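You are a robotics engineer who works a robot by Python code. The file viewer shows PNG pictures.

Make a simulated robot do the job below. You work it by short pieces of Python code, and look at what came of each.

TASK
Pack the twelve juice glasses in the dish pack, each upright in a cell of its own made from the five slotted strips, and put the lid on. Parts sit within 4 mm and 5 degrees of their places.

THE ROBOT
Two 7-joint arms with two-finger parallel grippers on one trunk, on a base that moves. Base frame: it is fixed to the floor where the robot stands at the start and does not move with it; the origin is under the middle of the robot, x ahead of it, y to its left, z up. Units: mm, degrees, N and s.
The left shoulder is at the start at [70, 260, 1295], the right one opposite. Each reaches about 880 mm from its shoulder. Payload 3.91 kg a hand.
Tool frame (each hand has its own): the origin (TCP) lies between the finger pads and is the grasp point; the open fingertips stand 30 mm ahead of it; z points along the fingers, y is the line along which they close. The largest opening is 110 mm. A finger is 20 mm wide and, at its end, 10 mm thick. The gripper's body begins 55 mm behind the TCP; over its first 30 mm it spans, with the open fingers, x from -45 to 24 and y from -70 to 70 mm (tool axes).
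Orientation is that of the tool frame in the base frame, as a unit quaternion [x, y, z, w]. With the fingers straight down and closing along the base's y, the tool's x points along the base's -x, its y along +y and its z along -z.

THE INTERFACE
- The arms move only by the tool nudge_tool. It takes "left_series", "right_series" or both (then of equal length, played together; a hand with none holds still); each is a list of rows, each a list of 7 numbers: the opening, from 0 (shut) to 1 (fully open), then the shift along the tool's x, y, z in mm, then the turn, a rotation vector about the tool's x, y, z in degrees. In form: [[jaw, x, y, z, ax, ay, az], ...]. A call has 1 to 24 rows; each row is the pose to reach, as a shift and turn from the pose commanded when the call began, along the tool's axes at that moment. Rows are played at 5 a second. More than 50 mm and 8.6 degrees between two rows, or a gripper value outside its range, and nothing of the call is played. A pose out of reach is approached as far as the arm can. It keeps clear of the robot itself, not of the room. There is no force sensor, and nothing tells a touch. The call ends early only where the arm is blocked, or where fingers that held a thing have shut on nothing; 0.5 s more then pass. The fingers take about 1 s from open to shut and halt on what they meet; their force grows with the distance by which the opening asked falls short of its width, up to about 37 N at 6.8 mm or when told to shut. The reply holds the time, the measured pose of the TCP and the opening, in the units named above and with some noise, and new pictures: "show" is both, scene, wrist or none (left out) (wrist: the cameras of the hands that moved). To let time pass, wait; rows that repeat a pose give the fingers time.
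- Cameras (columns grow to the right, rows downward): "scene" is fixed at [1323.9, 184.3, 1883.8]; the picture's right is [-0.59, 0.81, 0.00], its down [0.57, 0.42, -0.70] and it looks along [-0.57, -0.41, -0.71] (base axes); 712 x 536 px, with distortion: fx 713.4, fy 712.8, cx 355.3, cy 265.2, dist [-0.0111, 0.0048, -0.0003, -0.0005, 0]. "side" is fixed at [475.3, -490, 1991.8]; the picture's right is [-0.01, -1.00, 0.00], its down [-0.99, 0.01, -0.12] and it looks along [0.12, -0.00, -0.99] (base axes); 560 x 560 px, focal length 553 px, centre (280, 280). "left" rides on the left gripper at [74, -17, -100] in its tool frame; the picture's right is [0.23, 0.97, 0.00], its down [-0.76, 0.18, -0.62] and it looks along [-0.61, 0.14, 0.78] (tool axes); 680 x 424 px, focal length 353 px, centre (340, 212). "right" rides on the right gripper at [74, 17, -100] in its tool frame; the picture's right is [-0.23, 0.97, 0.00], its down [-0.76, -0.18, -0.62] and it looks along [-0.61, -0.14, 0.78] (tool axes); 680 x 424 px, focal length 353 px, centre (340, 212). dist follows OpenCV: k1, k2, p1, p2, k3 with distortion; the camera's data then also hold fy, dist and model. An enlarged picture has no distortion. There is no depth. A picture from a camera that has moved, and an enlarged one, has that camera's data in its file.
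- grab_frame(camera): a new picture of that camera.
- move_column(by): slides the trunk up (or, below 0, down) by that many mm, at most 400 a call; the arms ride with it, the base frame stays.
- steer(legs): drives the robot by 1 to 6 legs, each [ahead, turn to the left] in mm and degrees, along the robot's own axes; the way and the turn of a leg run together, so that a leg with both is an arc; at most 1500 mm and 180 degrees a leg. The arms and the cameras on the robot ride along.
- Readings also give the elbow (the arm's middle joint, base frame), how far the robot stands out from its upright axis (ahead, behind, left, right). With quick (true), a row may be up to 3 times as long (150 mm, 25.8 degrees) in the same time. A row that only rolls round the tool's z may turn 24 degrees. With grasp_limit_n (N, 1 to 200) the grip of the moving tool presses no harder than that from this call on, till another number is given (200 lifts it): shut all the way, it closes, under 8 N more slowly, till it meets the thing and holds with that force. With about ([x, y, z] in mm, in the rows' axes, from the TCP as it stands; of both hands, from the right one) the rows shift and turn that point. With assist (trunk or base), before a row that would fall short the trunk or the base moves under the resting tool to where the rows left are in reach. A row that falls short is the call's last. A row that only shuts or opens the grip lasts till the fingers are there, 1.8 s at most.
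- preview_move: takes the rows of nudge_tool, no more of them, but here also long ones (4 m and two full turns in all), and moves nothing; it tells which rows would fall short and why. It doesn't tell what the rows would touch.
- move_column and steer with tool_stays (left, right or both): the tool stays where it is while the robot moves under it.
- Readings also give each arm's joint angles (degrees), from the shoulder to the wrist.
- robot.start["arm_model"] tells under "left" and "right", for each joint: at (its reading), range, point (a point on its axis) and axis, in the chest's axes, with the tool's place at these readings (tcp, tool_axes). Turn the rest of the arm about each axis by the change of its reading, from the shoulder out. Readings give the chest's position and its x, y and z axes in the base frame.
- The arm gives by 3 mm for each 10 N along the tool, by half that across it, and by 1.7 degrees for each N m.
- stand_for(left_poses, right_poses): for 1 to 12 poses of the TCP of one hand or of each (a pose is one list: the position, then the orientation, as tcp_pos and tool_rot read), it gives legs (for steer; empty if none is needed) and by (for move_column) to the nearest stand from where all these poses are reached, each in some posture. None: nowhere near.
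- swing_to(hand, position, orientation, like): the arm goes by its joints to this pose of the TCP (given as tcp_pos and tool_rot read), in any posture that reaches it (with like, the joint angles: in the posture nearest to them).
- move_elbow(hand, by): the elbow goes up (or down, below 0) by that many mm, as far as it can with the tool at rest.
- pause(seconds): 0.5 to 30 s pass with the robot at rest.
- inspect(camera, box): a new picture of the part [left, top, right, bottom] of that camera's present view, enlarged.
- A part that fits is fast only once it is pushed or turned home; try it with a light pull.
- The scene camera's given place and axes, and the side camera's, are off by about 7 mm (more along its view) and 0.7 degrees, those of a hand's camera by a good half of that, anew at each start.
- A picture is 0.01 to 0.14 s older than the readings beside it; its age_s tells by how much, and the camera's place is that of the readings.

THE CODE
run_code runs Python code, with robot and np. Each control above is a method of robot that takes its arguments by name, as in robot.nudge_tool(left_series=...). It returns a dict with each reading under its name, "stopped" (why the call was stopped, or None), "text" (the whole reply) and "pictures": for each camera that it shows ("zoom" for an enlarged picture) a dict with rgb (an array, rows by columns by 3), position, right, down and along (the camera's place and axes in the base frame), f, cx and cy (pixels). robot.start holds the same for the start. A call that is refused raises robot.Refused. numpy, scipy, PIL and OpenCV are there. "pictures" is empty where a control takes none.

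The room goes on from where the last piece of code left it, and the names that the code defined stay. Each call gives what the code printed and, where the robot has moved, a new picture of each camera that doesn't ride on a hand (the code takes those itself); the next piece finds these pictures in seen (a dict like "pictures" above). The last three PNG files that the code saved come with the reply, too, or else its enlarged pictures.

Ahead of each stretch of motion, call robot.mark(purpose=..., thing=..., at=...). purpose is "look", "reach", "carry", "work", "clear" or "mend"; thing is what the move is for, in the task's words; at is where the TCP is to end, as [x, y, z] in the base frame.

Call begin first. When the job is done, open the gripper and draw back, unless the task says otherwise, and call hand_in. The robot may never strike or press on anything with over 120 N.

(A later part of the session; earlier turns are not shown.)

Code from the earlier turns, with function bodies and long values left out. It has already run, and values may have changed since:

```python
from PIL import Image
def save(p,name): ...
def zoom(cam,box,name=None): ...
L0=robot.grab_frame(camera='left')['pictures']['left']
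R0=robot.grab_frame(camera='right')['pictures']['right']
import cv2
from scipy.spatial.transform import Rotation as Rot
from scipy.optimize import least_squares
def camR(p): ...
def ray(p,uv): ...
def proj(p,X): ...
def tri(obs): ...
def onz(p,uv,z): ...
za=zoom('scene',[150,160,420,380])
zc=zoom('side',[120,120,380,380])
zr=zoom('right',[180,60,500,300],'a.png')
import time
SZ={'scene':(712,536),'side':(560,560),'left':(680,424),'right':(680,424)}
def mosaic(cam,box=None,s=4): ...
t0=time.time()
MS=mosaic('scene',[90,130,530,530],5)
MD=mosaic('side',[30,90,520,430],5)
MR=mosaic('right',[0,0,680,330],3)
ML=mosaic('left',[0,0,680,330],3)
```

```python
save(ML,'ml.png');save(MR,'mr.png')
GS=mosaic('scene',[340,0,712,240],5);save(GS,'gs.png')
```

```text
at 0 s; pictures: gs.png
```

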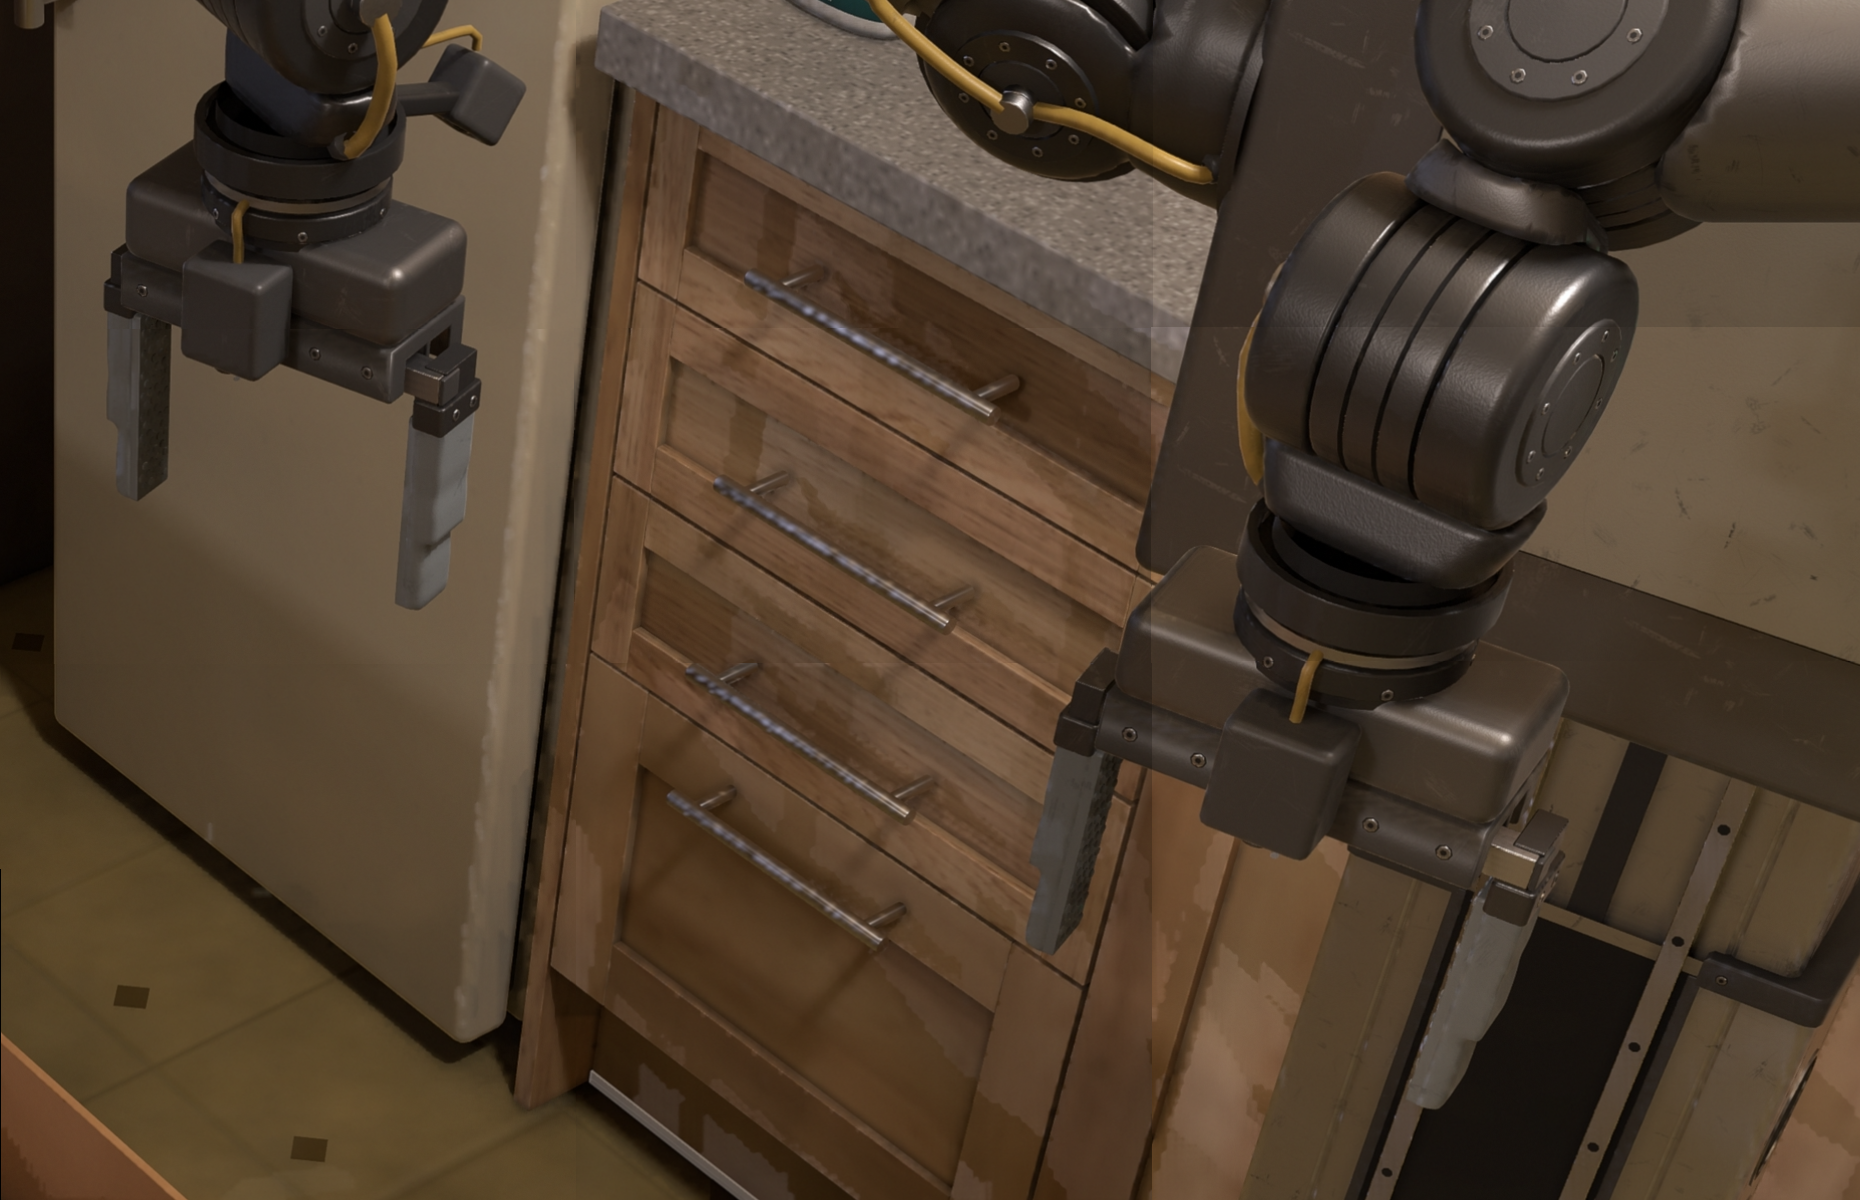

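View /workdir/runs/start0/mr.png

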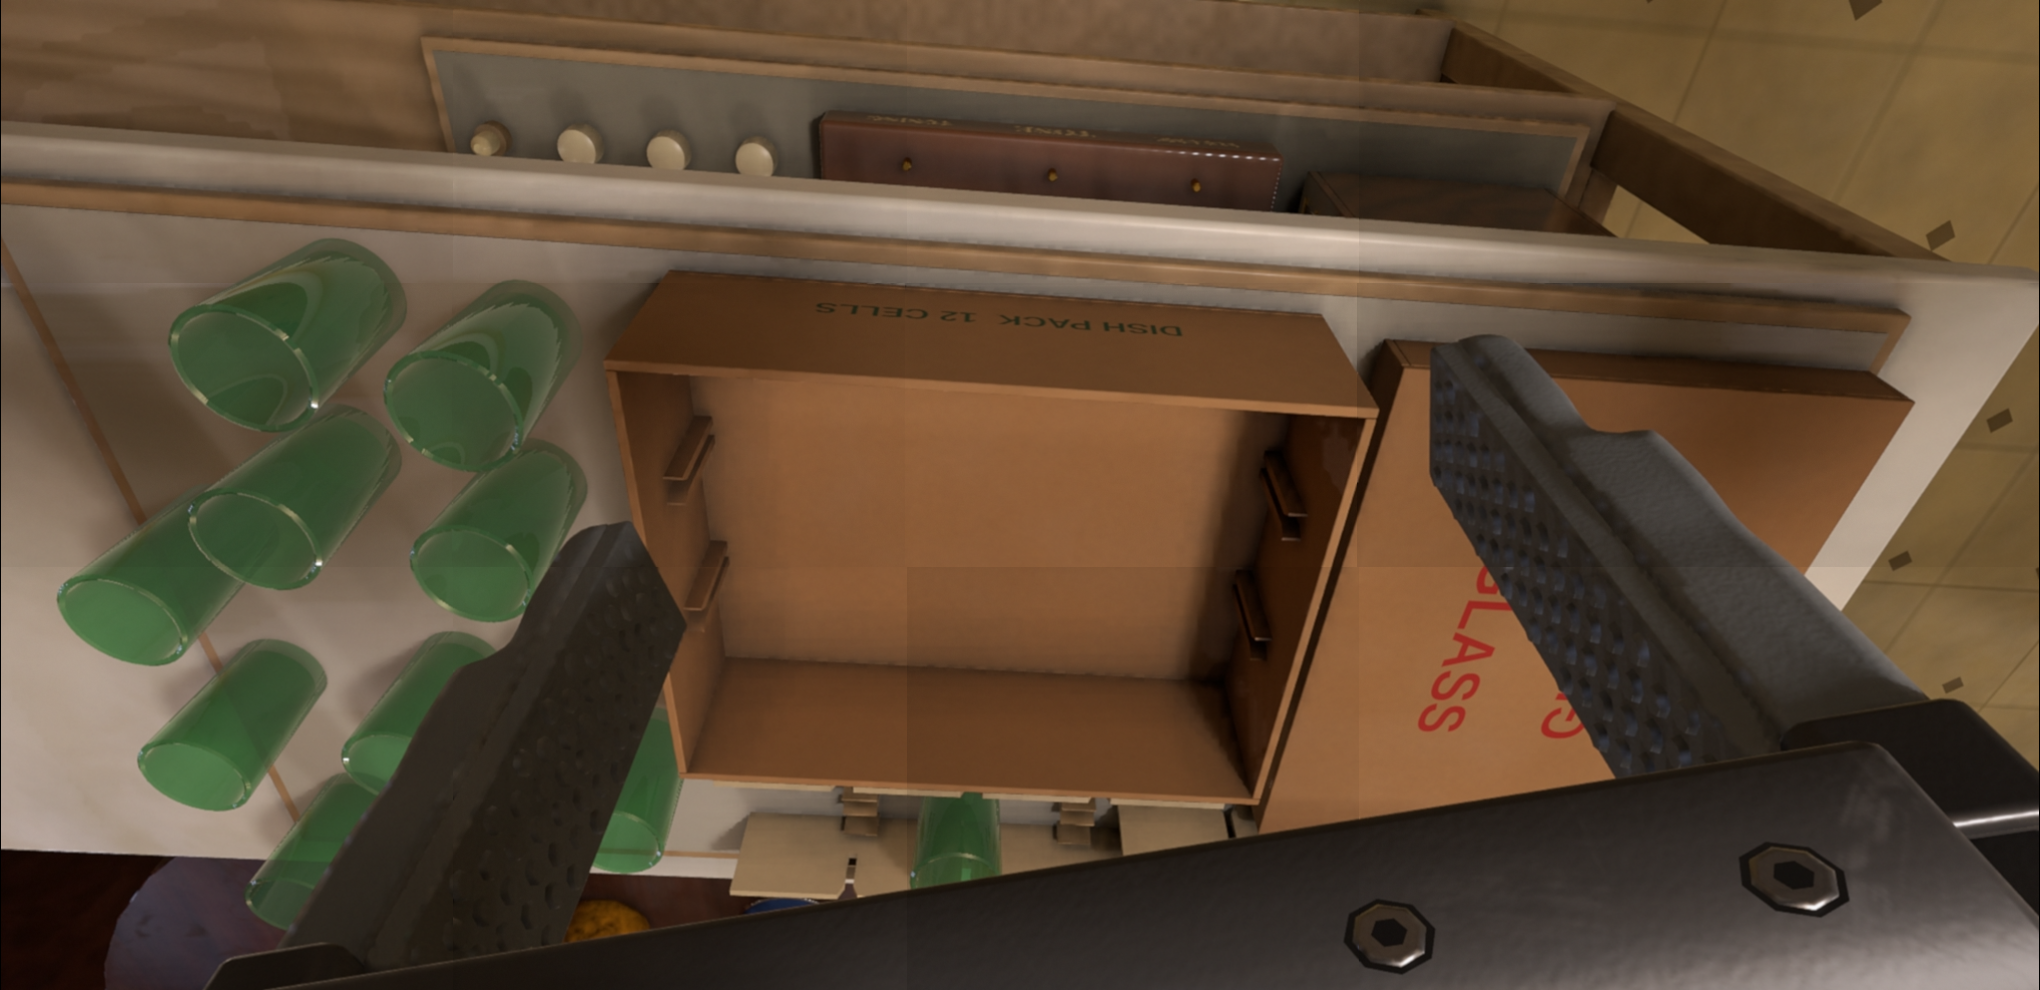

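View /workdir/runs/start0/ml.png

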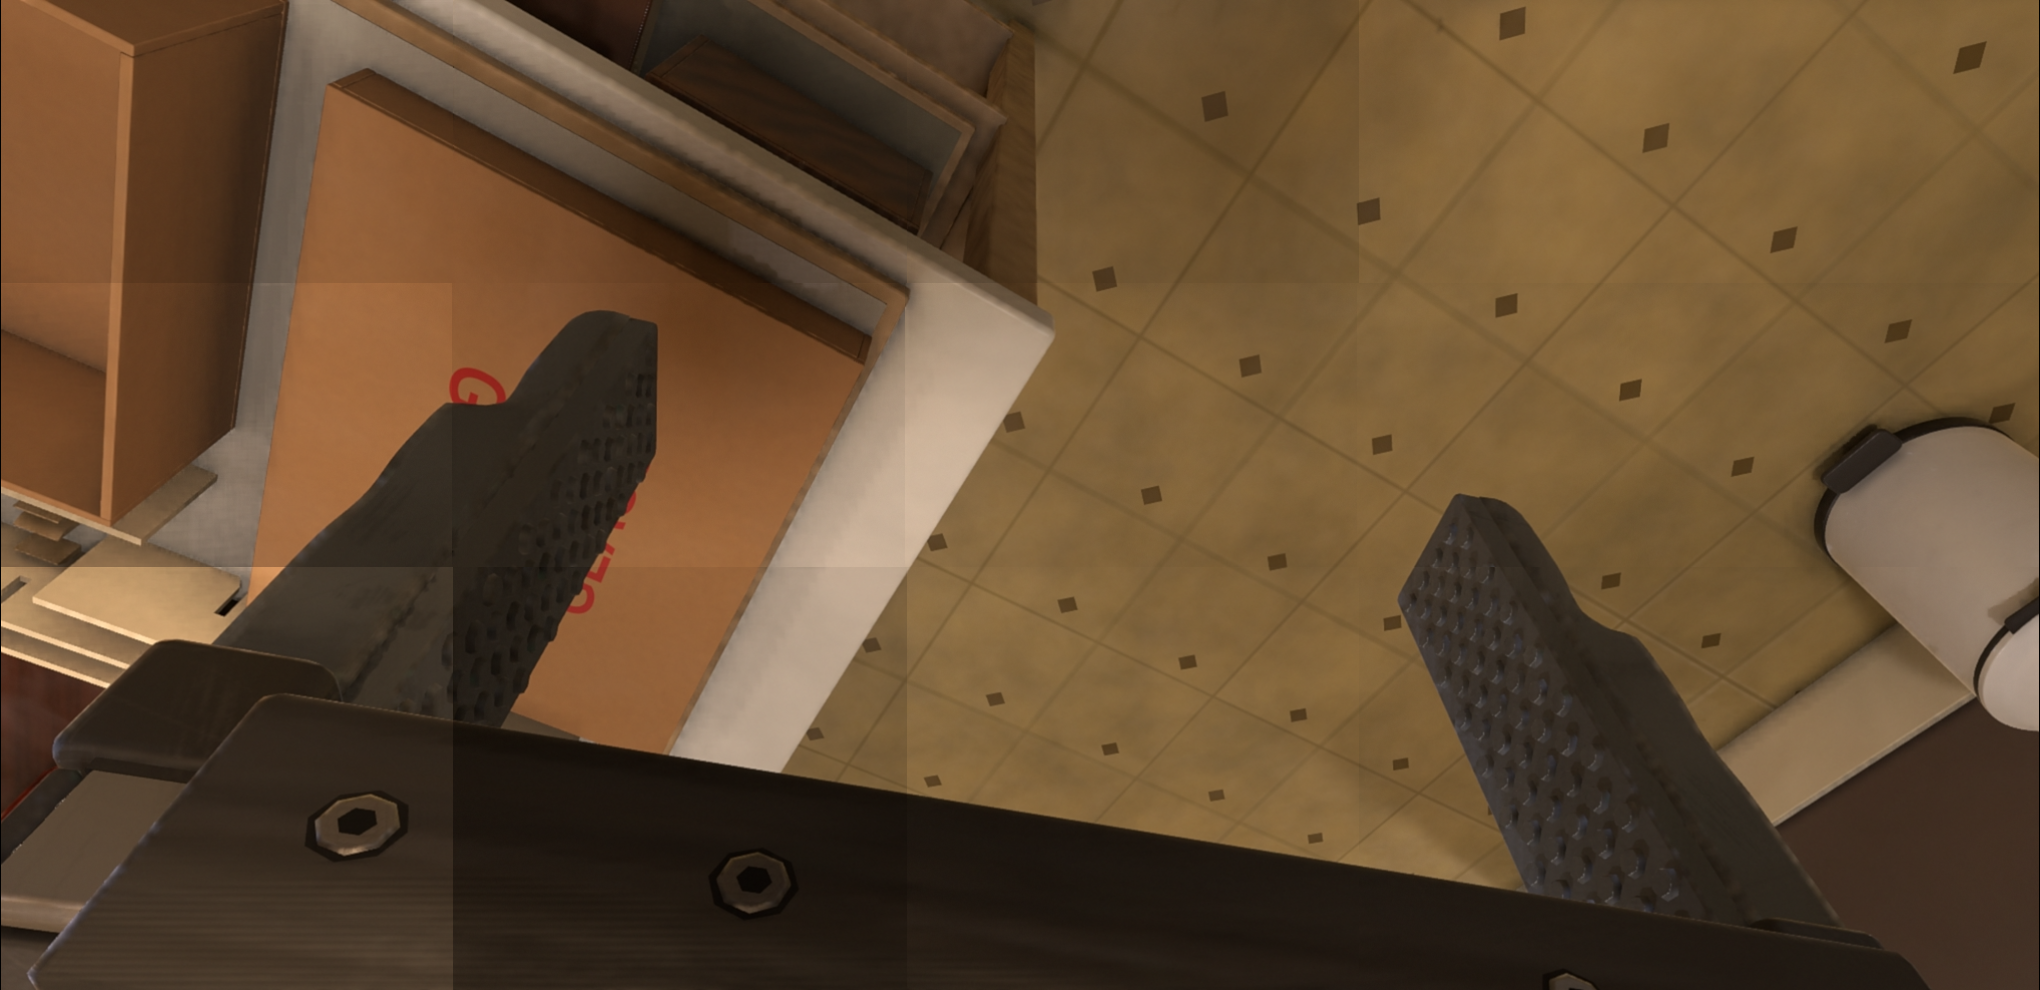

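View /workdir/runs/start0/gs.png

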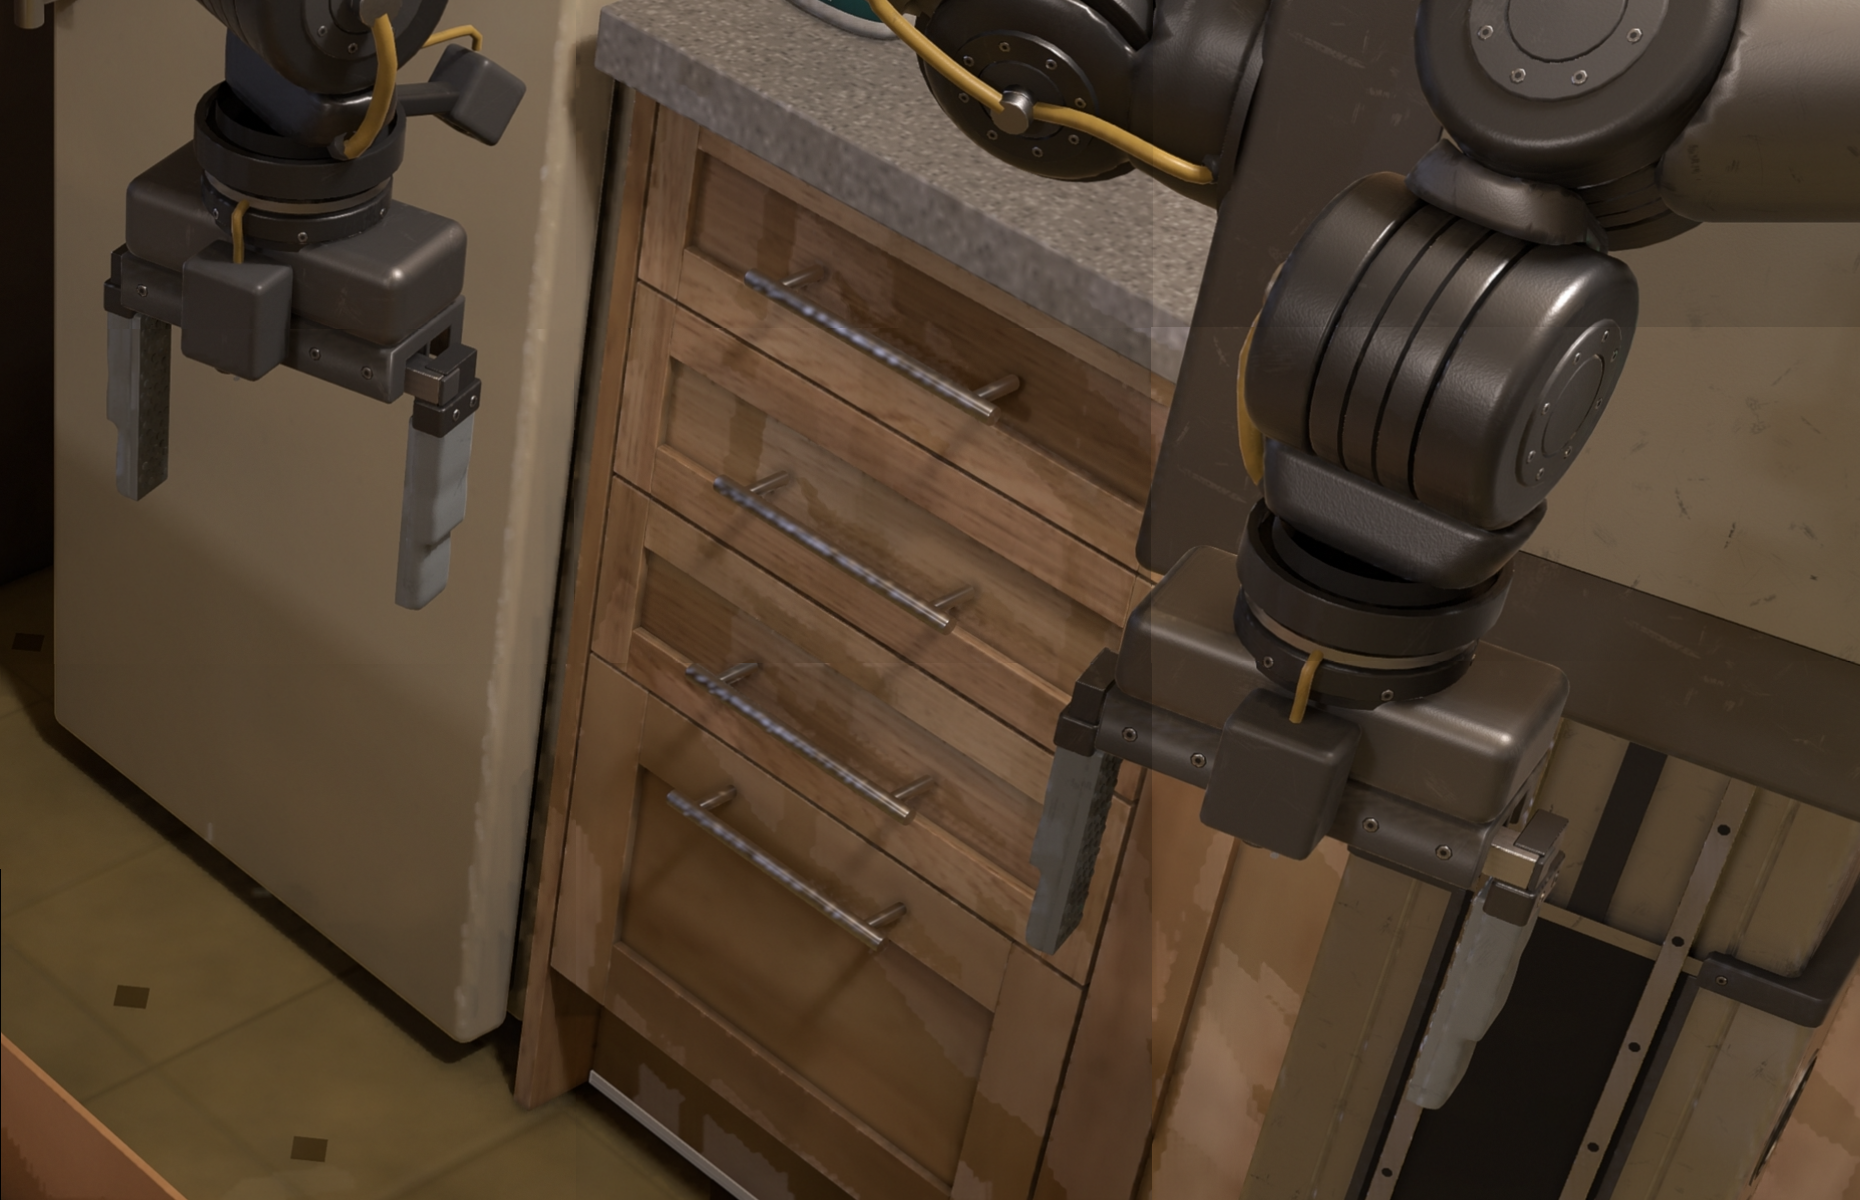

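```python
r=robot.grab_frame(camera='right'); print(r.keys())
def readings(n=12):
    rs=[robot.grab_frame(camera='side') for _ in range(n)]
    return rs
t0=time.time();rs=readings(10);print(time.time()-t0)
if 'right_tcp_pos' in rs[0]:
  for k in ['left_tcp_pos','right_tcp_pos','left_tool_rot','right_tool_rot','robot x, y, heading','chest position']:
    a=np.array([x[k] for x in rs]);print(k,np.round(a.mean(0),4).tolist(),np.round(a.std(0),4).tolist())
ps=[robot.grab_frame(camera='right')['pictures']['right'] for _ in range(6)]
for p in ps: print(p['position'].tolist(),p['right'].tolist(),p['along'].tolist())
print(MR['position'].tolist(),MR['along'].tolist())
```

```text
dict_keys(['stopped', 'text', 'taken', 'pictures'])
3.640606641769409
[310.7, -389.4, 1299.2] [0.2275, 0.9737, 0.001] [0.6077, -0.1412, -0.7815]
[310.7, -389.4, 1299.2] [0.2275, 0.9737, 0.001] [0.6077, -0.1412, -0.7815]
[310.7, -389.4, 1299.2] [0.2275, 0.9737, 0.001] [0.6077, -0.1412, -0.7815]
[310.7, -389.4, 1299.2] [0.2275, 0.9737, 0.001] [0.6077, -0.1412, -0.7815]
[310.7, -389.4, 1299.2] [0.2275, 0.9737, 0.001] [0.6077, -0.1412, -0.7815]
[310.7, -389.4, 1299.2] [0.2275, 0.9737, 0.001] [0.6077, -0.1412, -0.7815]
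[310.69999999999993, -389.40000000000003, 1299.2000000000003] [0.6077000000000001, -0.1412, -0.7815]
at 0 s; pictures: none, as the robot has not moved
```

```python
def nomcam(hand):
    s=1 if hand=='left' else -1
    return dict(position=np.array([74,-17.2*s,-100.]),right=np.array([.2267*s,.974,0]),down=np.array([-.7615,.1773*s,-.6234]),along=np.array([-.6072,.1413*s,.7819]))
def toolpose(p,hand):
    n=nomcam(hand);R=camR(p)@camR(n).T;return np.array(p['position'])-R@n['position'],R
def corr(p,c):
    R=camR(p);R2=R@Rot.from_rotvec(np.radians(c[3:6])).as_matrix()
    q=dict(p);q.update(position=np.array(p['position'])+R@c[:3],right=R2[:,0],down=R2[:,1],along=R2[:,2]);return q
def Rz(d):
    a=np.radians(d);return np.array([[np.cos(a),-np.sin(a),0],[np.sin(a),np.cos(a),0],[0,0,1]])
# params
P=dict(scene=np.zeros(6),side=np.zeros(6),left=np.zeros(6),right=np.zeros(6),
 z0=np.array([845.]),box=np.array([573,-465,-17.]),boxd=np.array([208,277,98.]),lid=np.array([680,-230,-17.]),lidd=np.array([290,220,30.]),
 tray=np.array([620,-540,-17.,400,820,8]),LA=np.array([700,-500,-17.]),LB=np.array([780,-520,-17.]),S1=np.array([840,-400,-17.]),S2=np.array([850,-280,-17.]),S3=np.array([820,-330,-17.]),sd=np.array([4,266,198,55.]))
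def loc(o,a,b,z): return lambda P:np.array([P[o][0],P[o][1],P['z0'][0]])+Rz(P[o][2])@np.array([a(P) if callable(a) else a,b(P) if callable(b) else b,z(P) if callable(z) else z])
def cor(o,sa,sb,top):
    if o=='tray': return loc(o,lambda P:sa*P[o][3]/2,lambda P:sb*P[o][4]/2,lambda P:P[o][5]*top)
    if o in('box','lid'): d=o+'d'; return loc(o,lambda P:sa*P[d][0]/2,lambda P:sb*P[d][1]/2,lambda P:P[d][2]*top)
    i=1 if o[0]=='L' else 2
    return loc(o,lambda P:sa*P['sd'][0]/2,lambda P:sb*P['sd'][i]/2,lambda P:P['sd'][3]*top)
OBS=[]
def add(p,fn,uv,k=1,sig=1.5): OBS.append((p,fn,(np.array(uv,float))*k,sig))
ks=2200/2016;kd=2450/2300
for key,s,d,r_,l in [
 (('box',1,1,1),(994,828),(856,615),(1258,804),(108,523)),(('box',1,-1,1),(627,434),(1508,807),(679,778),None),(('box',-1,-1,1),(1033,254),(1365,1310),(604,361),None),(('box',-1,1,1),(1420,598),(697,1107),(1379,409),(134,48)),
 (('box',1,1,0),(1001,978),None,None,(234,430)),(('box',-1,1,0),(1411,749),None,(1322,314),None),(('box',-1,-1,0),None,None,(669,270),None),
 (('lid',1,1,1),(1197,1518),(384,294),None,None),(('lid',1,-1,1),(847,1086),(865,435),None,None),(('lid',-1,-1,1),None,(661,1072),(1402,366),(328,85)),(('lid',-1,1,1),(1818,1105),(165,922),(1915,403),(864,364)),
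 (('lid',1,1,0),(1196,1563),None,None,None),(('lid',-1,-1,0),None,(676,1076),(1387,339),(368,68)),(('lid',-1,1,0),None,None,None,(871,338)),
 (('tray',1,1,1),None,(451,148),None,None),(('tray',1,-1,1),(45,408),(2187,652),None,None),(('tray',-1,-1,1),(765,111),(1966,1525),None,None),(('tray',-1,1,1),(1864,1137),(163,979),(1911,316),(908,293)),
 (('LA',1,-1,1),(564,531),(1512,730),None,None),(('LA',-1,-1,1),(572,528),(1510,738),None,None),(('LA',1,1,1),(904,920),(902,549),None,(140,546)),(('LA',-1,1,1),(912,916),(899,558),None,None),(('LA',1,1,0),(912,1016),None,None,None),
 (('LB',1,-1,1),(373,619),(1571,529),(730,894),None),(('LB',-1,-1,1),(381,616),(1568,537),None,None),(('LB',1,1,1),(700,1031),(964,353),None,None),(('LB',-1,1,1),(709,1027),(961,361),None,None),(('LB',-1,-1,0),None,(1550,570),(750,813),None),
 (('S1',1,-1,1),(524,887),(1204,377),None,None),(('S1',-1,-1,1),(532,883),(1201,385),None,None),(('S1',1,1,1),(792,1243),(757,242),None,None),(('S1',-1,1,1),(801,1238),(754,250),None,None),(('S1',1,1,0),(804,1336),None,None,None),
 (('S2',1,-1,1),(729,1043),(936,359),None,None),(('S2',-1,-1,1),(738,1038),(933,367),None,None),(('S2',1,1,1),(1040,1426),(488,232),None,None),(('S2',-1,1,1),(1049,1420),(485,240),None,None),(('S2',1,1,0),(1045,1518),None,None,None),
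 (('S3',1,-1,1),(698,927),(1046,436),None,None),(('S3',-1,-1,1),(707,923),(1043,444),None,None),(('S3',1,1,1),(992,1288),(597,305),None,None),(('S3',-1,1,1),(1001,1283),(594,313),None,None),(('S3',-1,-1,0),None,(1049,481),None,None)]:
    f=cor(*key)
    if s:add(MS,f,s,ks)
    if d:add(MD,f,d,kd)
    if r_:add(MR,f,r_)
    if l:add(ML,f,l)
P['fing']=np.array([10,55,30.])
def fpt(pic,hand,sx,sy,half=None):
    t,R=toolpose(pic,hand);return lambda P:t+R@np.array([sx*P['fing'][0],sy*(P['fing'][1]-(55-half if half is not None else 0)),P['fing'][2]])
for sx,sy,a,b in [(1,-1,(630,521),(657,324)),(-1,-1,(687,627),(657,455)),(1,1,(1431,347),(1456,493)),(-1,1,(1431,480),(1397,600))]:
    add(MR,fpt(MR,'right',sx,sy),a,sig=3);add(ML,fpt(ML,'left',sx,sy),b,sig=3)
for sx,sy,a,b in [(-1,-1,(137,501),(1053,955)),(1,-1,(167,480),(1079,927)),(-1,1,(395,602),(1407,1099))]:
    add(GS,fpt(MR,'right',sx,sy),a,sig=2.5);add(GS,fpt(ML,'left',sx,sy),b,sig=2.5)
PRI={'scene':(np.zeros(6),np.array([5,5,8,.5,.5,.5])),'side':(np.zeros(6),np.array([5,5,8,.5,.5,.5])),'left':(np.zeros(6),np.array([3,3,4,.3,.3,.3])),'right':(np.zeros(6),np.array([3,3,4,.3,.3,.3])),'fing':(np.array([10,55,30.]),np.array([.5,.3,.5]))}
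def C(p,Q=None): return corr(p,(Q or P)[p['cam']])
def solve(keys,obs,extra=None,verbose=True):
    idx=np.cumsum([0]+[len(P[k]) for k in keys])
    def un(x):
        Q=dict(P)
        for i,k in enumerate(keys):Q[k]=x[idx[i]:idx[i+1]]
        return Q
    def res(x):
        Q=un(x);cs={};o=[]
        for p,fn,uv,sig in obs:
            if id(p) not in cs:cs[id(p)]=C(p,Q)
            o.append((proj(cs[id(p)],fn(Q))[0]-uv)/sig)
        for k in keys:
            if k in PRI:o.append((Q[k]-PRI[k][0])/PRI[k][1])
        if extra:o.append(extra(Q))
        return np.concatenate(o)
    s=least_squares(res,np.concatenate([P[k] for k in keys]),loss='soft_l1',x_scale='jac')
    P.update(un(s.x));sd=np.sqrt(np.diag(np.linalg.pinv(s.jac.T@s.jac)))
    if verbose:
        for i,k in enumerate(keys):print(k,np.round(P[k],2).tolist(),'+-',np.round(sd[idx[i]:idx[i+1]],2).tolist())
        print('rms',np.sqrt(np.mean(s.fun**2)))
    return s
s=solve(list(P),OBS)
e=s.fun[:2*len(OBS)].reshape(-1,2)
for o,x in zip(OBS,e):
    if np.abs(x).max()>1.5:print(o[0]['cam'],o[2],x*o[3])
```

```text
scene [-0.8, 5.22, -1.5, 0.27, 0.24, -0.14] +- [2.57, 2.19, 2.42, 0.1, 0.11, 0.09]
side [0.17, 2.77, 4.12, -0.07, 0.12, 0.2] +- [2.51, 2.85, 1.89, 0.14, 0.13, 0.11]
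left [-4.27, 1.34, -0.37, 0.05, -0.54, 0.0] +- [0.42, 0.57, 0.91, 0.16, 0.1, 0.1]
right [-1.01, -1.58, 0.2, 0.38, 0.09, 0.21] +- [0.43, 0.56, 0.79, 0.14, 0.13, 0.1]
z0 [851.54] +- [1.26]
box [568.99, -465.53, -17.31] +- [0.76, 0.79, 0.12]
boxd [210.52, 279.32, 90.99] +- [0.58, 0.69, 0.56]
lid [699.43, -211.52, -17.4] +- [0.92, 0.71, 0.12]
lidd [290.6, 223.07, 30.14] +- [0.71, 0.58, 0.58]
tray [640.21, -498.74, -17.33, 398.4, 819.16, -3.74] +- [0.91, 1.13, 0.11, 1.06, 1.91, 0.73]
LA [704.39, -507.94, -17.37] +- [0.9, 1.03, 0.14]
LB [790.39, -534.77, -17.24] +- [0.99, 1.18, 0.13]
S1 [849.72, -412.66, -17.94] +- [1.04, 1.1, 0.15]
S2 [857.2, -297.42, -16.91] +- [1.07, 0.99, 0.15]
S3 [823.52, -344.46, -17.29] +- [1.02, 0.98, 0.15]
sd [3.78, 269.5, 201.51, 58.93] +- [0.18, 0.64, 0.47, 0.48]
fing [9.73, 55.58, 29.96] +- [0.17, 0.27, 0.49]
rms 0.5952379251255984
scene [1084.7  903.6] [-3.1  0.9]
left [108. 523.] [1.2 3.8]
scene [1127.3  277.2] [ 0.5 -2.7]
left [234. 430.] [ 0.2 -2.7]
scene [ 924.3 1185.1] [-0.4  2.7]
right [1402.  366.] [2.6 1.4]
side [2094.2 1624.5] [-2.4 -0.5]
left [908. 293.] [0.  2.7]
at 0 s; pictures: none, as the robot has not moved
```

```python
gd=[(1249,533),(1646,702),(1920,698),(2115,680),(1607,912),(1842,878),(2084,920),(1611,1112),(2006,1140),(1803,1199),(1533,1283),(1697,1365)]
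gs=[(615,715),(457,452),(275,352),(142,290),(629,364),(454,295),(332,195),(755,270),(523,130),(683,170),(905,223),(846,139)]
def tob(X): return Rz(P['box'][2]).T@(np.array(X)-np.array([P['box'][0],P['box'][1],P['z0'][0]]))
def frb(X): return Rz(P['box'][2])@np.array(X,float)+np.array([P['box'][0],P['box'][1],P['z0'][0]])
G=[]
for i,(d,s_) in enumerate(zip(gd,gs)):
    X,e=tri([(C(MD),np.array(d)*kd),(C(MS),np.array(s_)*ks)]);G.append(X);print(i,X,e,tob(X))
zt=np.mean([g[2] for g in G])
print('rim dia',np.linalg.norm(onz(C(MD),np.array((1550,1112))*kd,zt)-onz(C(MD),np.array((1672,1112))*kd,zt)),np.linalg.norm(onz(C(MS),np.array((399,455))*ks,zt)-onz(C(MS),np.array((516,449))*ks,zt)))
z0=P['z0'][0]
print('foot dia',np.linalg.norm(onz(C(MS),np.array((434,588))*ks,z0)-onz(C(MS),np.array((535,581))*ks,z0)))
for k in['LA','LB','S1','S2','S3','lid','tray']:print(k,tob([*P[k][:2],z0]),P[k][2]-P['box'][2])
print('robot',tob([0,0,0]))
print('table corner',tob(tri([(C(MD),np.array((15,968))*kd),(C(ML),(1054,335))])[0]))
# guides on the right wall
def onplane(p,uv,axis,val):
    o,d=ray(p,uv);ob=tob(o);db=Rz(P['box'][2]).T@d;return ob+db*(val-ob[axis])/db[axis]
for uv in[(789,534),(796,531),(807,525),(814,522),(914,474),(922,471),(931,466),(938,463),(1038,403)]:print(uv,onplane(C(MS),np.array(uv)*ks,2,4))
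for uv in[(772,433),(797,423),(901,373),(926,363)]:print(uv,onplane(C(MS),np.array(uv)*ks,1,-135.6))
def crop(p,cen,w,h,k=1):
    l,t=int(cen[0]-w/2),int(cen[1]-h/2)
    M=np.array([[k,0,-l*k],[0,k,-t*k]],float)
    q=dict(p);q.update(rgb=cv2.warpAffine(p['rgb'],M,(int(w*k),int(h*k)),flags=cv2.INTER_CUBIC),f=p['f']*k,cx=(p['cx']-l)*k,cy=(p['cy']-t)*k);return q
def gam(a,g=.6):return (255*(a/255.)**g).astype(np.uint8)
c1=crop(MS,np.array((790,480))*ks,160,160,3);c2=crop(MD,np.array((1428,980))*kd,120,120,4);c3=crop(MD,np.array((1412,495))*kd,120,120,4)
c4=crop(MS,np.array((935,1365))*ks,160,160,3);c5=crop(MR,(850,860),120,120,4);c6=crop(MD,np.array((900,430))*kd,120,120,4)
Image.fromarray(gam(np.vstack([np.hstack([c['rgb'] for c in cs]) for cs in[(c1,c2,c3),(c4,c5,c6)]]))).save('a.png')
```

```text
0 [ 746.3 -526.8  933. ] [0.4 0.4] [187.5  -5.8  81.5]
1 [ 672.9 -689.6  933. ] [0.2 0.2] [ 165.9 -183.    81.5]
2 [ 673.4 -803.   932.4] [0.2 0.2] [ 200.1 -291.1   80.9]
3 [ 679.8 -883.7  933. ] [0.1 0.1] [ 230.2 -366.3   81.4]
4 [ 585.9 -670.8  932.3] [0.2 0.2] [  77.2 -190.9   80.8]
5 [ 598.6 -767.2  933.2] [0.1 0.1] [ 118.  -279.2   81.6]
6 [ 580.3 -865.6  933.4] [0.3 0.3] [ 129.8 -378.6   81.9]
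7 [ 504.1 -669.5  933.1] [0.1 0.1] [  -1.2 -214.    81.5]
8 [ 491.1 -829.1  933.9] [0.2 0.2] [  33.8 -370.3   82.3]
9 [ 468.5 -746.2  933.6] [0.3 0.3] [ -12.5 -297.8   82. ]
10 [ 436.2 -636.4  932.7] [0.3 0.3] [ -75.9 -202.6   81.2]
11 [ 402.8 -701.3  932.2] [0.3 0.3] [ -88.5 -274.5   80.7]
rim dia 49.46808796168973 49.88075385368336
foot dia 44.812242971756326
LA [141.9  -0.2   0. ] -0.06221888184614954
LB [232.   -0.2   0. ] 0.07038570001509825
S1 [252.3 134.    0. ] -0.6278044129772269
S2 [225.1 246.2   0. ] 0.4016684596099438
S3 [207.  191.3   0. ] 0.018251174518052693
lid [ 49.  281.3   0. ] -0.09289802005154613
tray [ 77.9 -10.5   0. ] -0.022876792850443195
robot [-681.7  275.2 -851.5]
table corner [-135.1  468.8  -14.9]
(789, 534) [  40.6 -128.3    4. ]
(796, 531) [  37.  -128.1    4. ]
(807, 525) [  30.9 -128.6    4. ]
(814, 522) [  27.3 -128.4    4. ]
(914, 474) [ -27.  -128.6    4. ]
(922, 471) [ -31.2 -128.1    4. ]
(931, 466) [ -36.4 -128.5    4. ]
(938, 463) [ -40.1 -128.3    4. ]
(1038, 403) [-101.5 -135.6    4. ]
(772, 433) [  39.3 -135.6   59.6]
(797, 423) [  26.4 -135.6   58.7]
(901, 373) [ -28.6 -135.6   60. ]
(926, 363) [ -42.  -135.6   59.1]
at 0 s; pictures: a.png
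```

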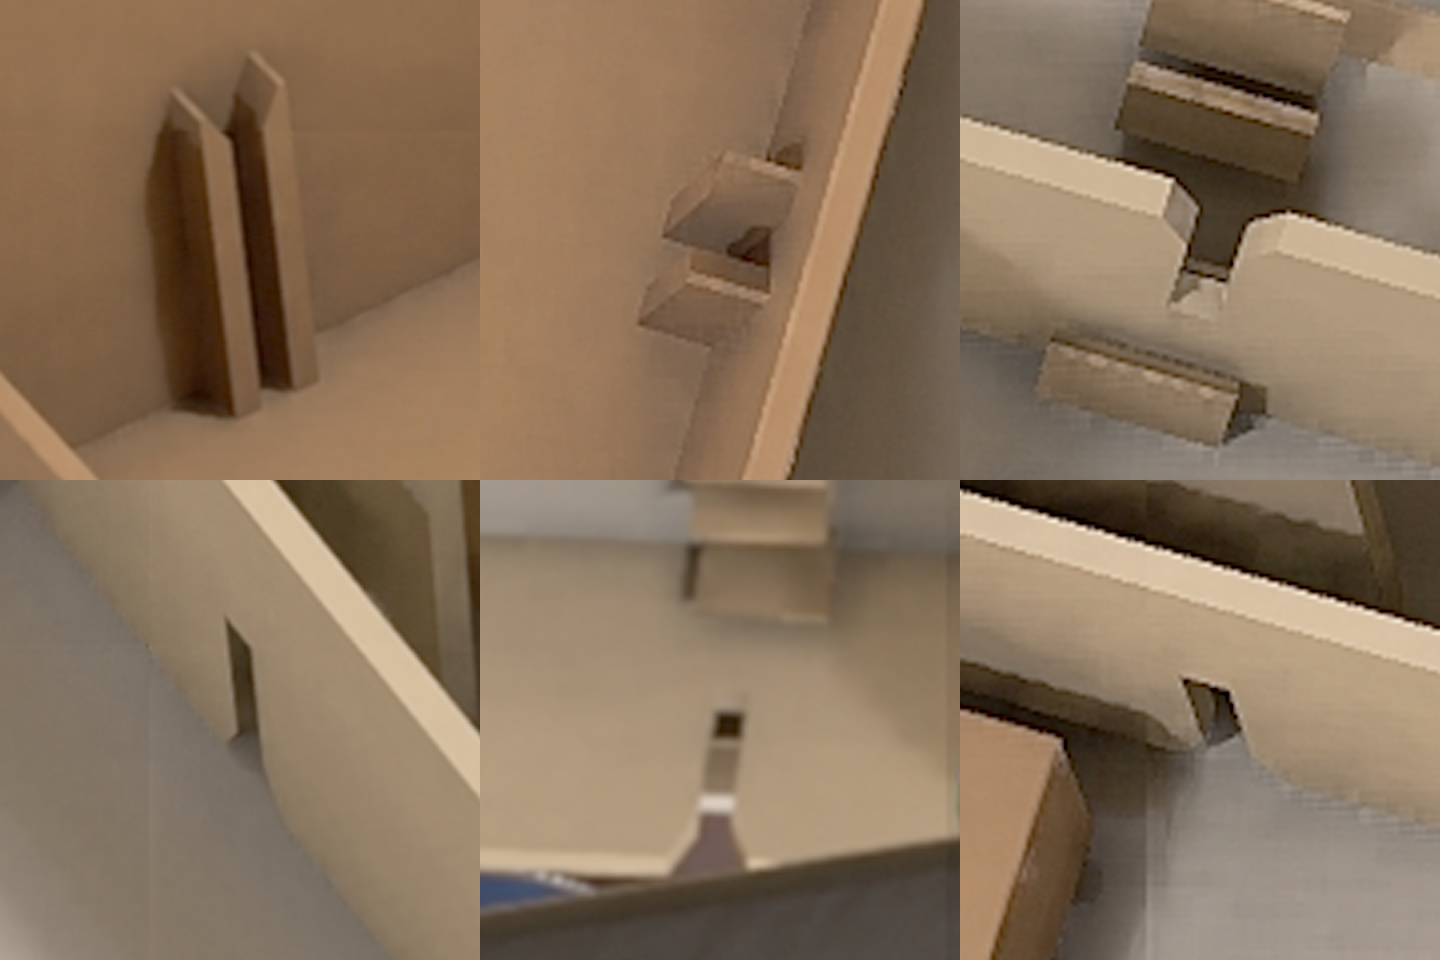

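```python
RD=np.array([[-1,0,0],[0,1,0],[0,0,-1.]])
def down(yaw): return Rz(P['box'][2]+yaw)@RD   # yaw in box frame; 0: closing along b, camera toward robot
def pose7(x,yaw): return [*map(float,frb(x)),*map(float,Rot.from_matrix(down(yaw)).as_quat())]
S0=dict(robot.start['pictures']['scene'],cam='scene');D0=dict(robot.start['pictures']['side'],cam='side')
for n,uv in [('fridge',(433,209)),('fridge2',(351,145)),('cab',(444,221)),('cab2',(570,305)),('cab3',(712,425))]:print(n,tob(onz(C(S0),uv,0)),tob(onz(C(S0),uv,80)))
for z in(150,200,250,300):
    print(z,[np.round(np.linalg.norm(onz(C(D0),uv,z)[:2])) for uv in[(39,490),(60,437),(100,412),(150,406)]],[np.round(np.linalg.norm(onz(C(S0),uv,z)[:2])) for uv in[(675,410),(492,360),(590,504),(560,314)]])
print('shelf corner', tob(tri([(C(MR),(1617,104)),(C(ML),(1005,120))])[0]),tob(tri([(C(MR),(1452,22)),(C(ML),(1016,28))])[0]), tob(tri([(C(MR),(1590,127)),(C(ML),(973,130))])[0]))
lp=[pose7([252,134,67],-90),pose7([225,310,67],-90),pose7([207,191,67],-90),pose7([0,68,71],0),pose7([0,-68,71],0),pose7([252,134,170],-90)]
rp=[pose7([232,-38,67],90),pose7([142,-38,67],90),pose7([-34,-38,71],90),pose7([230,-366,95],0),pose7([-88,-274,95],0),pose7([69,103,100],45),pose7([-69,103,100],45),pose7([230,-366,200],0)]
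print(robot.stand_for(left_poses=lp,right_poses=rp)['text'])
print(robot.stand_for(left_poses=lp)['text'])
print(robot.stand_for(right_poses=rp)['text'])
```

```text
fridge [-1039.5  -723.1  -851.5] [-972.7 -656.2 -771.5]
fridge2 [-1032.7 -1273.2  -851.5] [ -966.3 -1183.   -771.5]
cab [-1026.6  -641.8  -851.5] [-960.4 -578.4 -771.5]
cab2 [-1087.9   -41.4  -851.5] [-1019.1    -3.6  -771.5]
cab3 [-1061.8   550.6  -851.5] [-994.1  563.2 -771.5]
150 [np.float64(285.0), np.float64(289.0), np.float64(279.0), np.float64(287.0)] [np.float64(295.0), np.float64(250.0), np.float64(325.0), np.float64(325.0)]
200 [np.float64(265.0), np.float64(280.0), np.float64(279.0), np.float64(295.0)] [np.float64(275.0), np.float64(243.0), np.float64(352.0), np.float64(280.0)]
250 [np.float64(246.0), np.float64(272.0), np.float64(281.0), np.float64(303.0)] [np.float64(261.0), np.float64(241.0), np.float64(378.0), np.float64(236.0)]
300 [np.float64(228.0), np.float64(265.0), np.float64(283.0), np.float64(312.0)] [np.float64(254.0), np.float64(247.0), np.float64(406.0), np.float64(194.0)]
shelf corner [-131.3  436.2 -382. ] [-133.4  438.2 -750.9] [-116.2  418.2 -372.3]
legs: None
by: None
legs: [[0.0, -56.3], [270.4, 0.0], [0.0, -3.7]]
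by: 0.0
legs: [[0.0, -63.4], [335.4, 0.0], [0.0, 78.4]]
by: 100.0
at 0 s; pictures: scene, side
```

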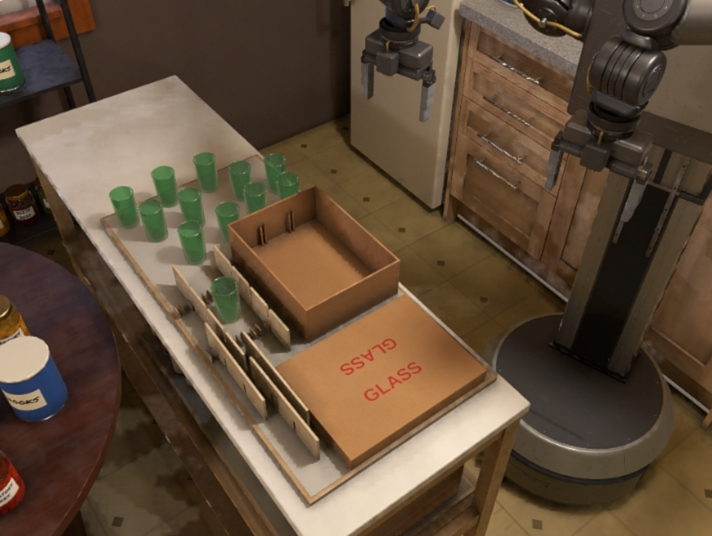

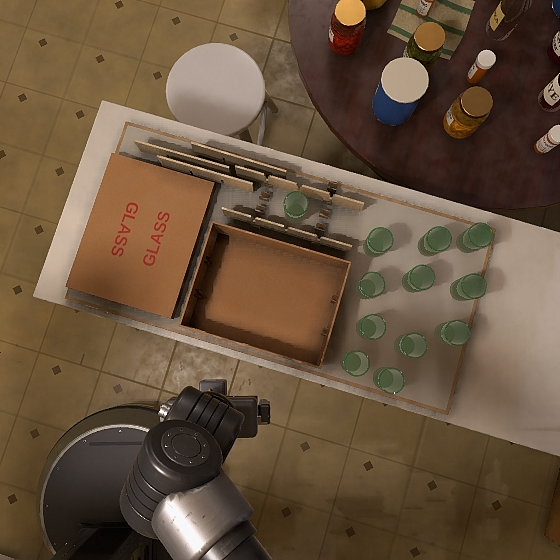

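```python
AM=robot.start['arm_model']
def rotm(ax,a):
    x,y,z=ax;K=np.array([[0,-z,y],[z,0,-x],[-y,x,0]]);return np.eye(3)+np.sin(a)*K+(1-np.cos(a))*K@K
AMn={h:dict(at=np.array(m['at']),rg=np.array(m['range']),pt=np.array(m['point']),ax=np.array(m['axis'])/np.linalg.norm(m['axis'],axis=1)[:,None],tcp=np.array(m['tcp']),R=np.array(m['tool_axes']).T) for h,m in AM.items()}
def fk(h,q):
    m=AMn[h];R=np.eye(3);t=np.zeros(3);pts=[];axs=[]
    for i in range(7):
        p=R@m['pt'][i]+t;a=R@m['ax'][i];pts.append(p);axs.append(a)
        Q=rotm(a,np.radians(q[i]-m['at'][i]));R=Q@R;t=Q@(t-p)+p
    return R@m['tcp']+t,R@m['R'],np.array(pts),np.array(axs)
def ik(h,x,Rt,q0,it=60,mar=3,free_roll=False,null=0.0):
    m=AMn[h];q=np.array(q0,float);lo=m['rg'][:,0]+mar;hi=m['rg'][:,1]-mar
    for _ in range(it):
        p,R,pts,axs=fk(h,q)
        if free_roll: er=np.cross(R[:,2],Rt[:,2])
        else: er=cv2.Rodrigues(Rt@R.T)[0][:,0]
        e=np.r_[x-p,300*er]
        if np.linalg.norm(e)<.3:break
        J=np.vstack([np.cross(axs,p-pts).T,300*axs.T])
        w=np.ones(7)
        for k in range(3):
            Jw=J*w;dq=np.degrees(Jw.T@np.linalg.solve(Jw@Jw.T+100*np.eye(6),e))
            bad=((q<=lo)&(dq<0))|((q>=hi)&(dq>0))
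            if not bad.any():break
            w[bad]=0
        q=np.clip(q+dq*min(1,15/np.abs(dq).max()),lo,hi)
    return q,np.linalg.norm(e)
t0=time.time()
for dz in(-100,-200,-300,-400):
  for ang in(-60,-30,0,30,60):
    q=AMn['left']['at'];best=None
    for r_ in range(400,700,10):
        x=np.array([70+r_*np.cos(np.radians(ang)),260+r_*np.sin(np.radians(ang)),dz])
        q,e=ik('left',x,RD,q,free_roll=True)
        if e<1:best=(r_,q.round())
    print(dz,ang,best)
print(time.time()-t0)
```

```text
-100 -60 (460, array([ 130.,  -20.,  -92.,  102.,  -64.,   33., -142.]))
-100 -30 (600, array([ 129.,  -19., -144.,   64.,  -35.,   59., -169.]))
-100 0 (600, array([ 120.,    7., -144.,   54.,  -67.,   52., -169.]))
-100 30 (570, array([ 128.,   41., -144.,   61.,  -80.,   37., -169.]))
-100 60 None
-200 -60 (410, array([ 118.,  -20.,  -97.,  116.,  -63.,   16., -132.]))
-200 -30 (600, array([ 119.,  -19., -144.,   67.,  -35.,   47., -169.]))
-200 0 (630, array([ 107.,    5., -144.,   43.,  -63.,   49., -169.]))
-200 30 (620, array([ 110.,   36., -144.,   43.,  -72.,   41., -169.]))
-200 60 None
-300 -60 None
-300 -30 (600, array([ 106.,  -20., -144.,   62.,  -38.,   38., -169.]))
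-300 0 (630, array([  98.,    6., -144.,   42.,  -54.,   43., -169.]))
-300 30 (630, array([  98.,   35., -144.,   38.,  -59.,   41., -169.]))
-300 60 (630, array([ -61.,  122.,  -18.,   55.,  -11.,   49., -168.]))
-400 -60 None
-400 -30 (580, array([  94.,  -19., -144.,   59.,  -40.,   28., -169.]))
-400 0 (620, array([  86.,    4., -144.,   34.,  -49.,   39., -169.]))
-400 30 (630, array([  82.,   31., -144.,   23.,  -49.,   46., -169.]))
-400 60 (540, array([ -63.,  108.,    7.,   74.,  -36.,   21., -167.]))
3.9532876014709473
at 0 s; pictures: none, as the robot has not moved
```

```python
rng=np.random.default_rng(0)
def sols(h,x,Rt,n=25,free_roll=False,mar=3):
    m=AMn[h];o=[]
    for _ in range(n):
        q,e=ik(h,x,Rt,rng.uniform(m['rg'][:,0],m['rg'][:,1]),free_roll=free_roll,mar=mar)
        if e<1:o.append(q)
    return o
def yaw0(h,q):
    q=q.copy();q[6]=0;R=fk(h,q)[1];return np.degrees(np.arctan2(-R[1,0],-R[0,0]))
for h,sg in(('left',1),('right',-1)):
 for r_,ang in((630,0),(600,-20),(450,-35),(350,0)):
    x=np.array([70+r_*np.cos(np.radians(ang)),sg*(260+r_*np.sin(np.radians(ang))),-330])
    o=sols(h,x,RD,30,True);o.sort(key=lambda q:fk(h,q)[2][3][2])
    print(h,r_,ang,len(o))
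    for q in o[::max(1,len(o)//5)]:print('   ',q[:6].round(),'elbow',fk(h,q)[2][3].round(),'yaw at j7=0',round(yaw0(h,q)))
```

```text
left 630 0 14
    [  54.   -0.    2.   52.   -5. -106.] elbow [ 394.  261. -197.] yaw at j7=0 -4
    [  63.    3.   12.   33.  -59. -100.] elbow [ 420.  287. -145.] yaw at j7=0 -51
    [ 78.  -7.  18.   5.  68. -69.] elbow [444. 226. -53.] yaw at j7=0 64
    [ 88.  -1. 136.  20.  67.  42.] elbow [448. 274. -36.] yaw at j7=0 119
    [ 94.  -5. 144.  38.  53.  42.] elbow [449. 245.  -1.] yaw at j7=0 136
    [ 94.  -5. 144.  38.  53.  42.] elbow [449. 245.  -1.] yaw at j7=0 136
    [  94.    5. -144.   38.  -53.   42.] elbow [449. 276.   0.] yaw at j7=0 -136
left 600 -20 8
    [  86.   -7. -100.   37.  -81.    6.] elbow [441. 186. -30.] yaw at j7=0 -135
    [  90.   -7. -112.   43.  -75.   15.] elbow [442. 189. -14.] yaw at j7=0 -142
    [  90.   -7. -113.   44.  -73.   17.] elbow [443. 189. -11.] yaw at j7=0 -143
    [  91.   -7. -116.   45.  -72.   19.] elbow [443. 189.  -7.] yaw at j7=0 -144
    [  95.   -7. -128.   51.  -61.   27.] elbow [442. 188.  15.] yaw at j7=0 -154
    [  95.   -7. -129.   52.  -60.   28.] elbow [442. 187.  16.] yaw at j7=0 -155
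    [ 101.  -10. -144.   59.  -43.   35.] elbow [438. 177.  44.] yaw at j7=0 -169
    [ 101.  -10. -144.   59.  -43.   35.] elbow [438. 177.  44.] yaw at j7=0 -169
left 450 -35 7
    [  87.    0. -100.   98.  -81.   -4.] elbow [448. 232. -24.] yaw at j7=0 172
    [  87.    0. -100.   98.  -81.   -4.] elbow [448. 232. -24.] yaw at j7=0 172
    [  90.   -0. -103.   99.  -77.   -2.] elbow [448. 229.  -9.] yaw at j7=0 171
    [  93.   -1. -108.  100.  -72.   -0.] elbow [448. 224.  10.] yaw at j7=0 170
    [  99.   -3. -116.  101.  -62.    4.] elbow [444. 212.  43.] yaw at j7=0 167
    [ 112.  -13. -137.  104.  -36.   10.] elbow [416. 157. 116.] yaw at j7=0 158
    [ 114.  -14. -140.  104.  -32.   11.] elbow [410. 147. 124.] yaw at j7=0 156
left 350 0 2
    [  87.   41. -101.  123.  -80.   -9.] elbow [375. 485. -20.] yaw at j7=0 -172
    [ 112.   28. -144.  125.  -44.   -5.] elbow [398. 420. 106.] yaw at j7=0 -175
right 630 0 19
    [  54.    0.   -0.   52.    0. -106.] elbow [ 394. -260. -197.] yaw at j7=0 0
    [  54.    0.   -5.   52.   14. -106.] elbow [ 395. -259. -195.] yaw at j7=0 -11
    [ 77.  -7.  17.   6.  68. -70.] elbow [ 444. -224.  -56.] yaw at j7=0 -65
    [ 88.  -1. 137.  20.  68.  42.] elbow [ 447. -275.  -38.] yaw at j7=0 -118
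    [  88.    1. -136.   21.  -67.   41.] elbow [ 448. -247.  -35.] yaw at j7=0 119
    [ 94.  -5. 144.  38.  53.  42.] elbow [ 449. -245.   -1.] yaw at j7=0 -136
    [  94.    5. -144.   39.  -53.   42.] elbow [ 449. -277.    1.] yaw at j7=0 136
right 600 -20 6
    [  86.   -7. -100.   37.  -81.    5.] elbow [ 441. -186.  -30.] yaw at j7=0 135
    [  88.   -6. -106.   40.  -78.   11.] elbow [ 442. -188.  -22.] yaw at j7=0 138
    [  88.   -6. -108.   41.  -77.   12.] elbow [ 442. -188.  -20.] yaw at j7=0 139
    [  92.   -7. -119.   47.  -69.   21.] elbow [ 443. -189.   -2.] yaw at j7=0 147
    [  99.   -9. -140.   57.  -48.   34.] elbow [ 439. -181.   37.] yaw at j7=0 165
    [ 100.  -10. -143.   58.  -44.   35.] elbow [ 438. -178.   43.] yaw at j7=0 168
code10:27: RuntimeWarning: divide by zero encountered in scalar divide
  q=np.clip(q+dq*min(1,15/np.abs(dq).max()),lo,hi)
right 450 -35 5
    [ 87.   0. -99.  98. -81.  -4.] elbow [ 448. -232.  -24.] yaw at j7=0 -172
    [ 87.   0. -99.  98. -81.  -4.] elbow [ 448. -232.  -24.] yaw at j7=0 -172
    [  88.    0. -101.   99.  -79.   -3.] elbow [ 448. -231.  -16.] yaw at j7=0 -172
    [ 109.  -10. -132.  103.  -43.    9.] elbow [ 426. -174.  100.] yaw at j7=0 -160
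    [ 110.  -10. -133.  103.  -41.   10.] elbow [ 423. -169.  105.] yaw at j7=0 -160
right 350 0 6
    [  87.   41. -100.  123.  -81.   -9.] elbow [ 375. -485.  -23.] yaw at j7=0 172
    [  87.   41. -100.  123.  -81.   -9.] elbow [ 375. -485.  -23.] yaw at j7=0 172
    [  89.   41. -103.  124.  -79.   -9.] elbow [ 376. -484.  -13.] yaw at j7=0 172
    [  95.   39. -113.  124.  -71.   -8.] elbow [ 381. -477.   14.] yaw at j7=0 173
    [  97.   38. -116.  124.  -69.   -7.] elbow [ 383. -473.   24.] yaw at j7=0 173
    [ 111.   29. -141.  125.  -46.   -5.] elbow [ 396. -426.  100.] yaw at j7=0 175
at 0 s; pictures: none, as the robot has not moved
```

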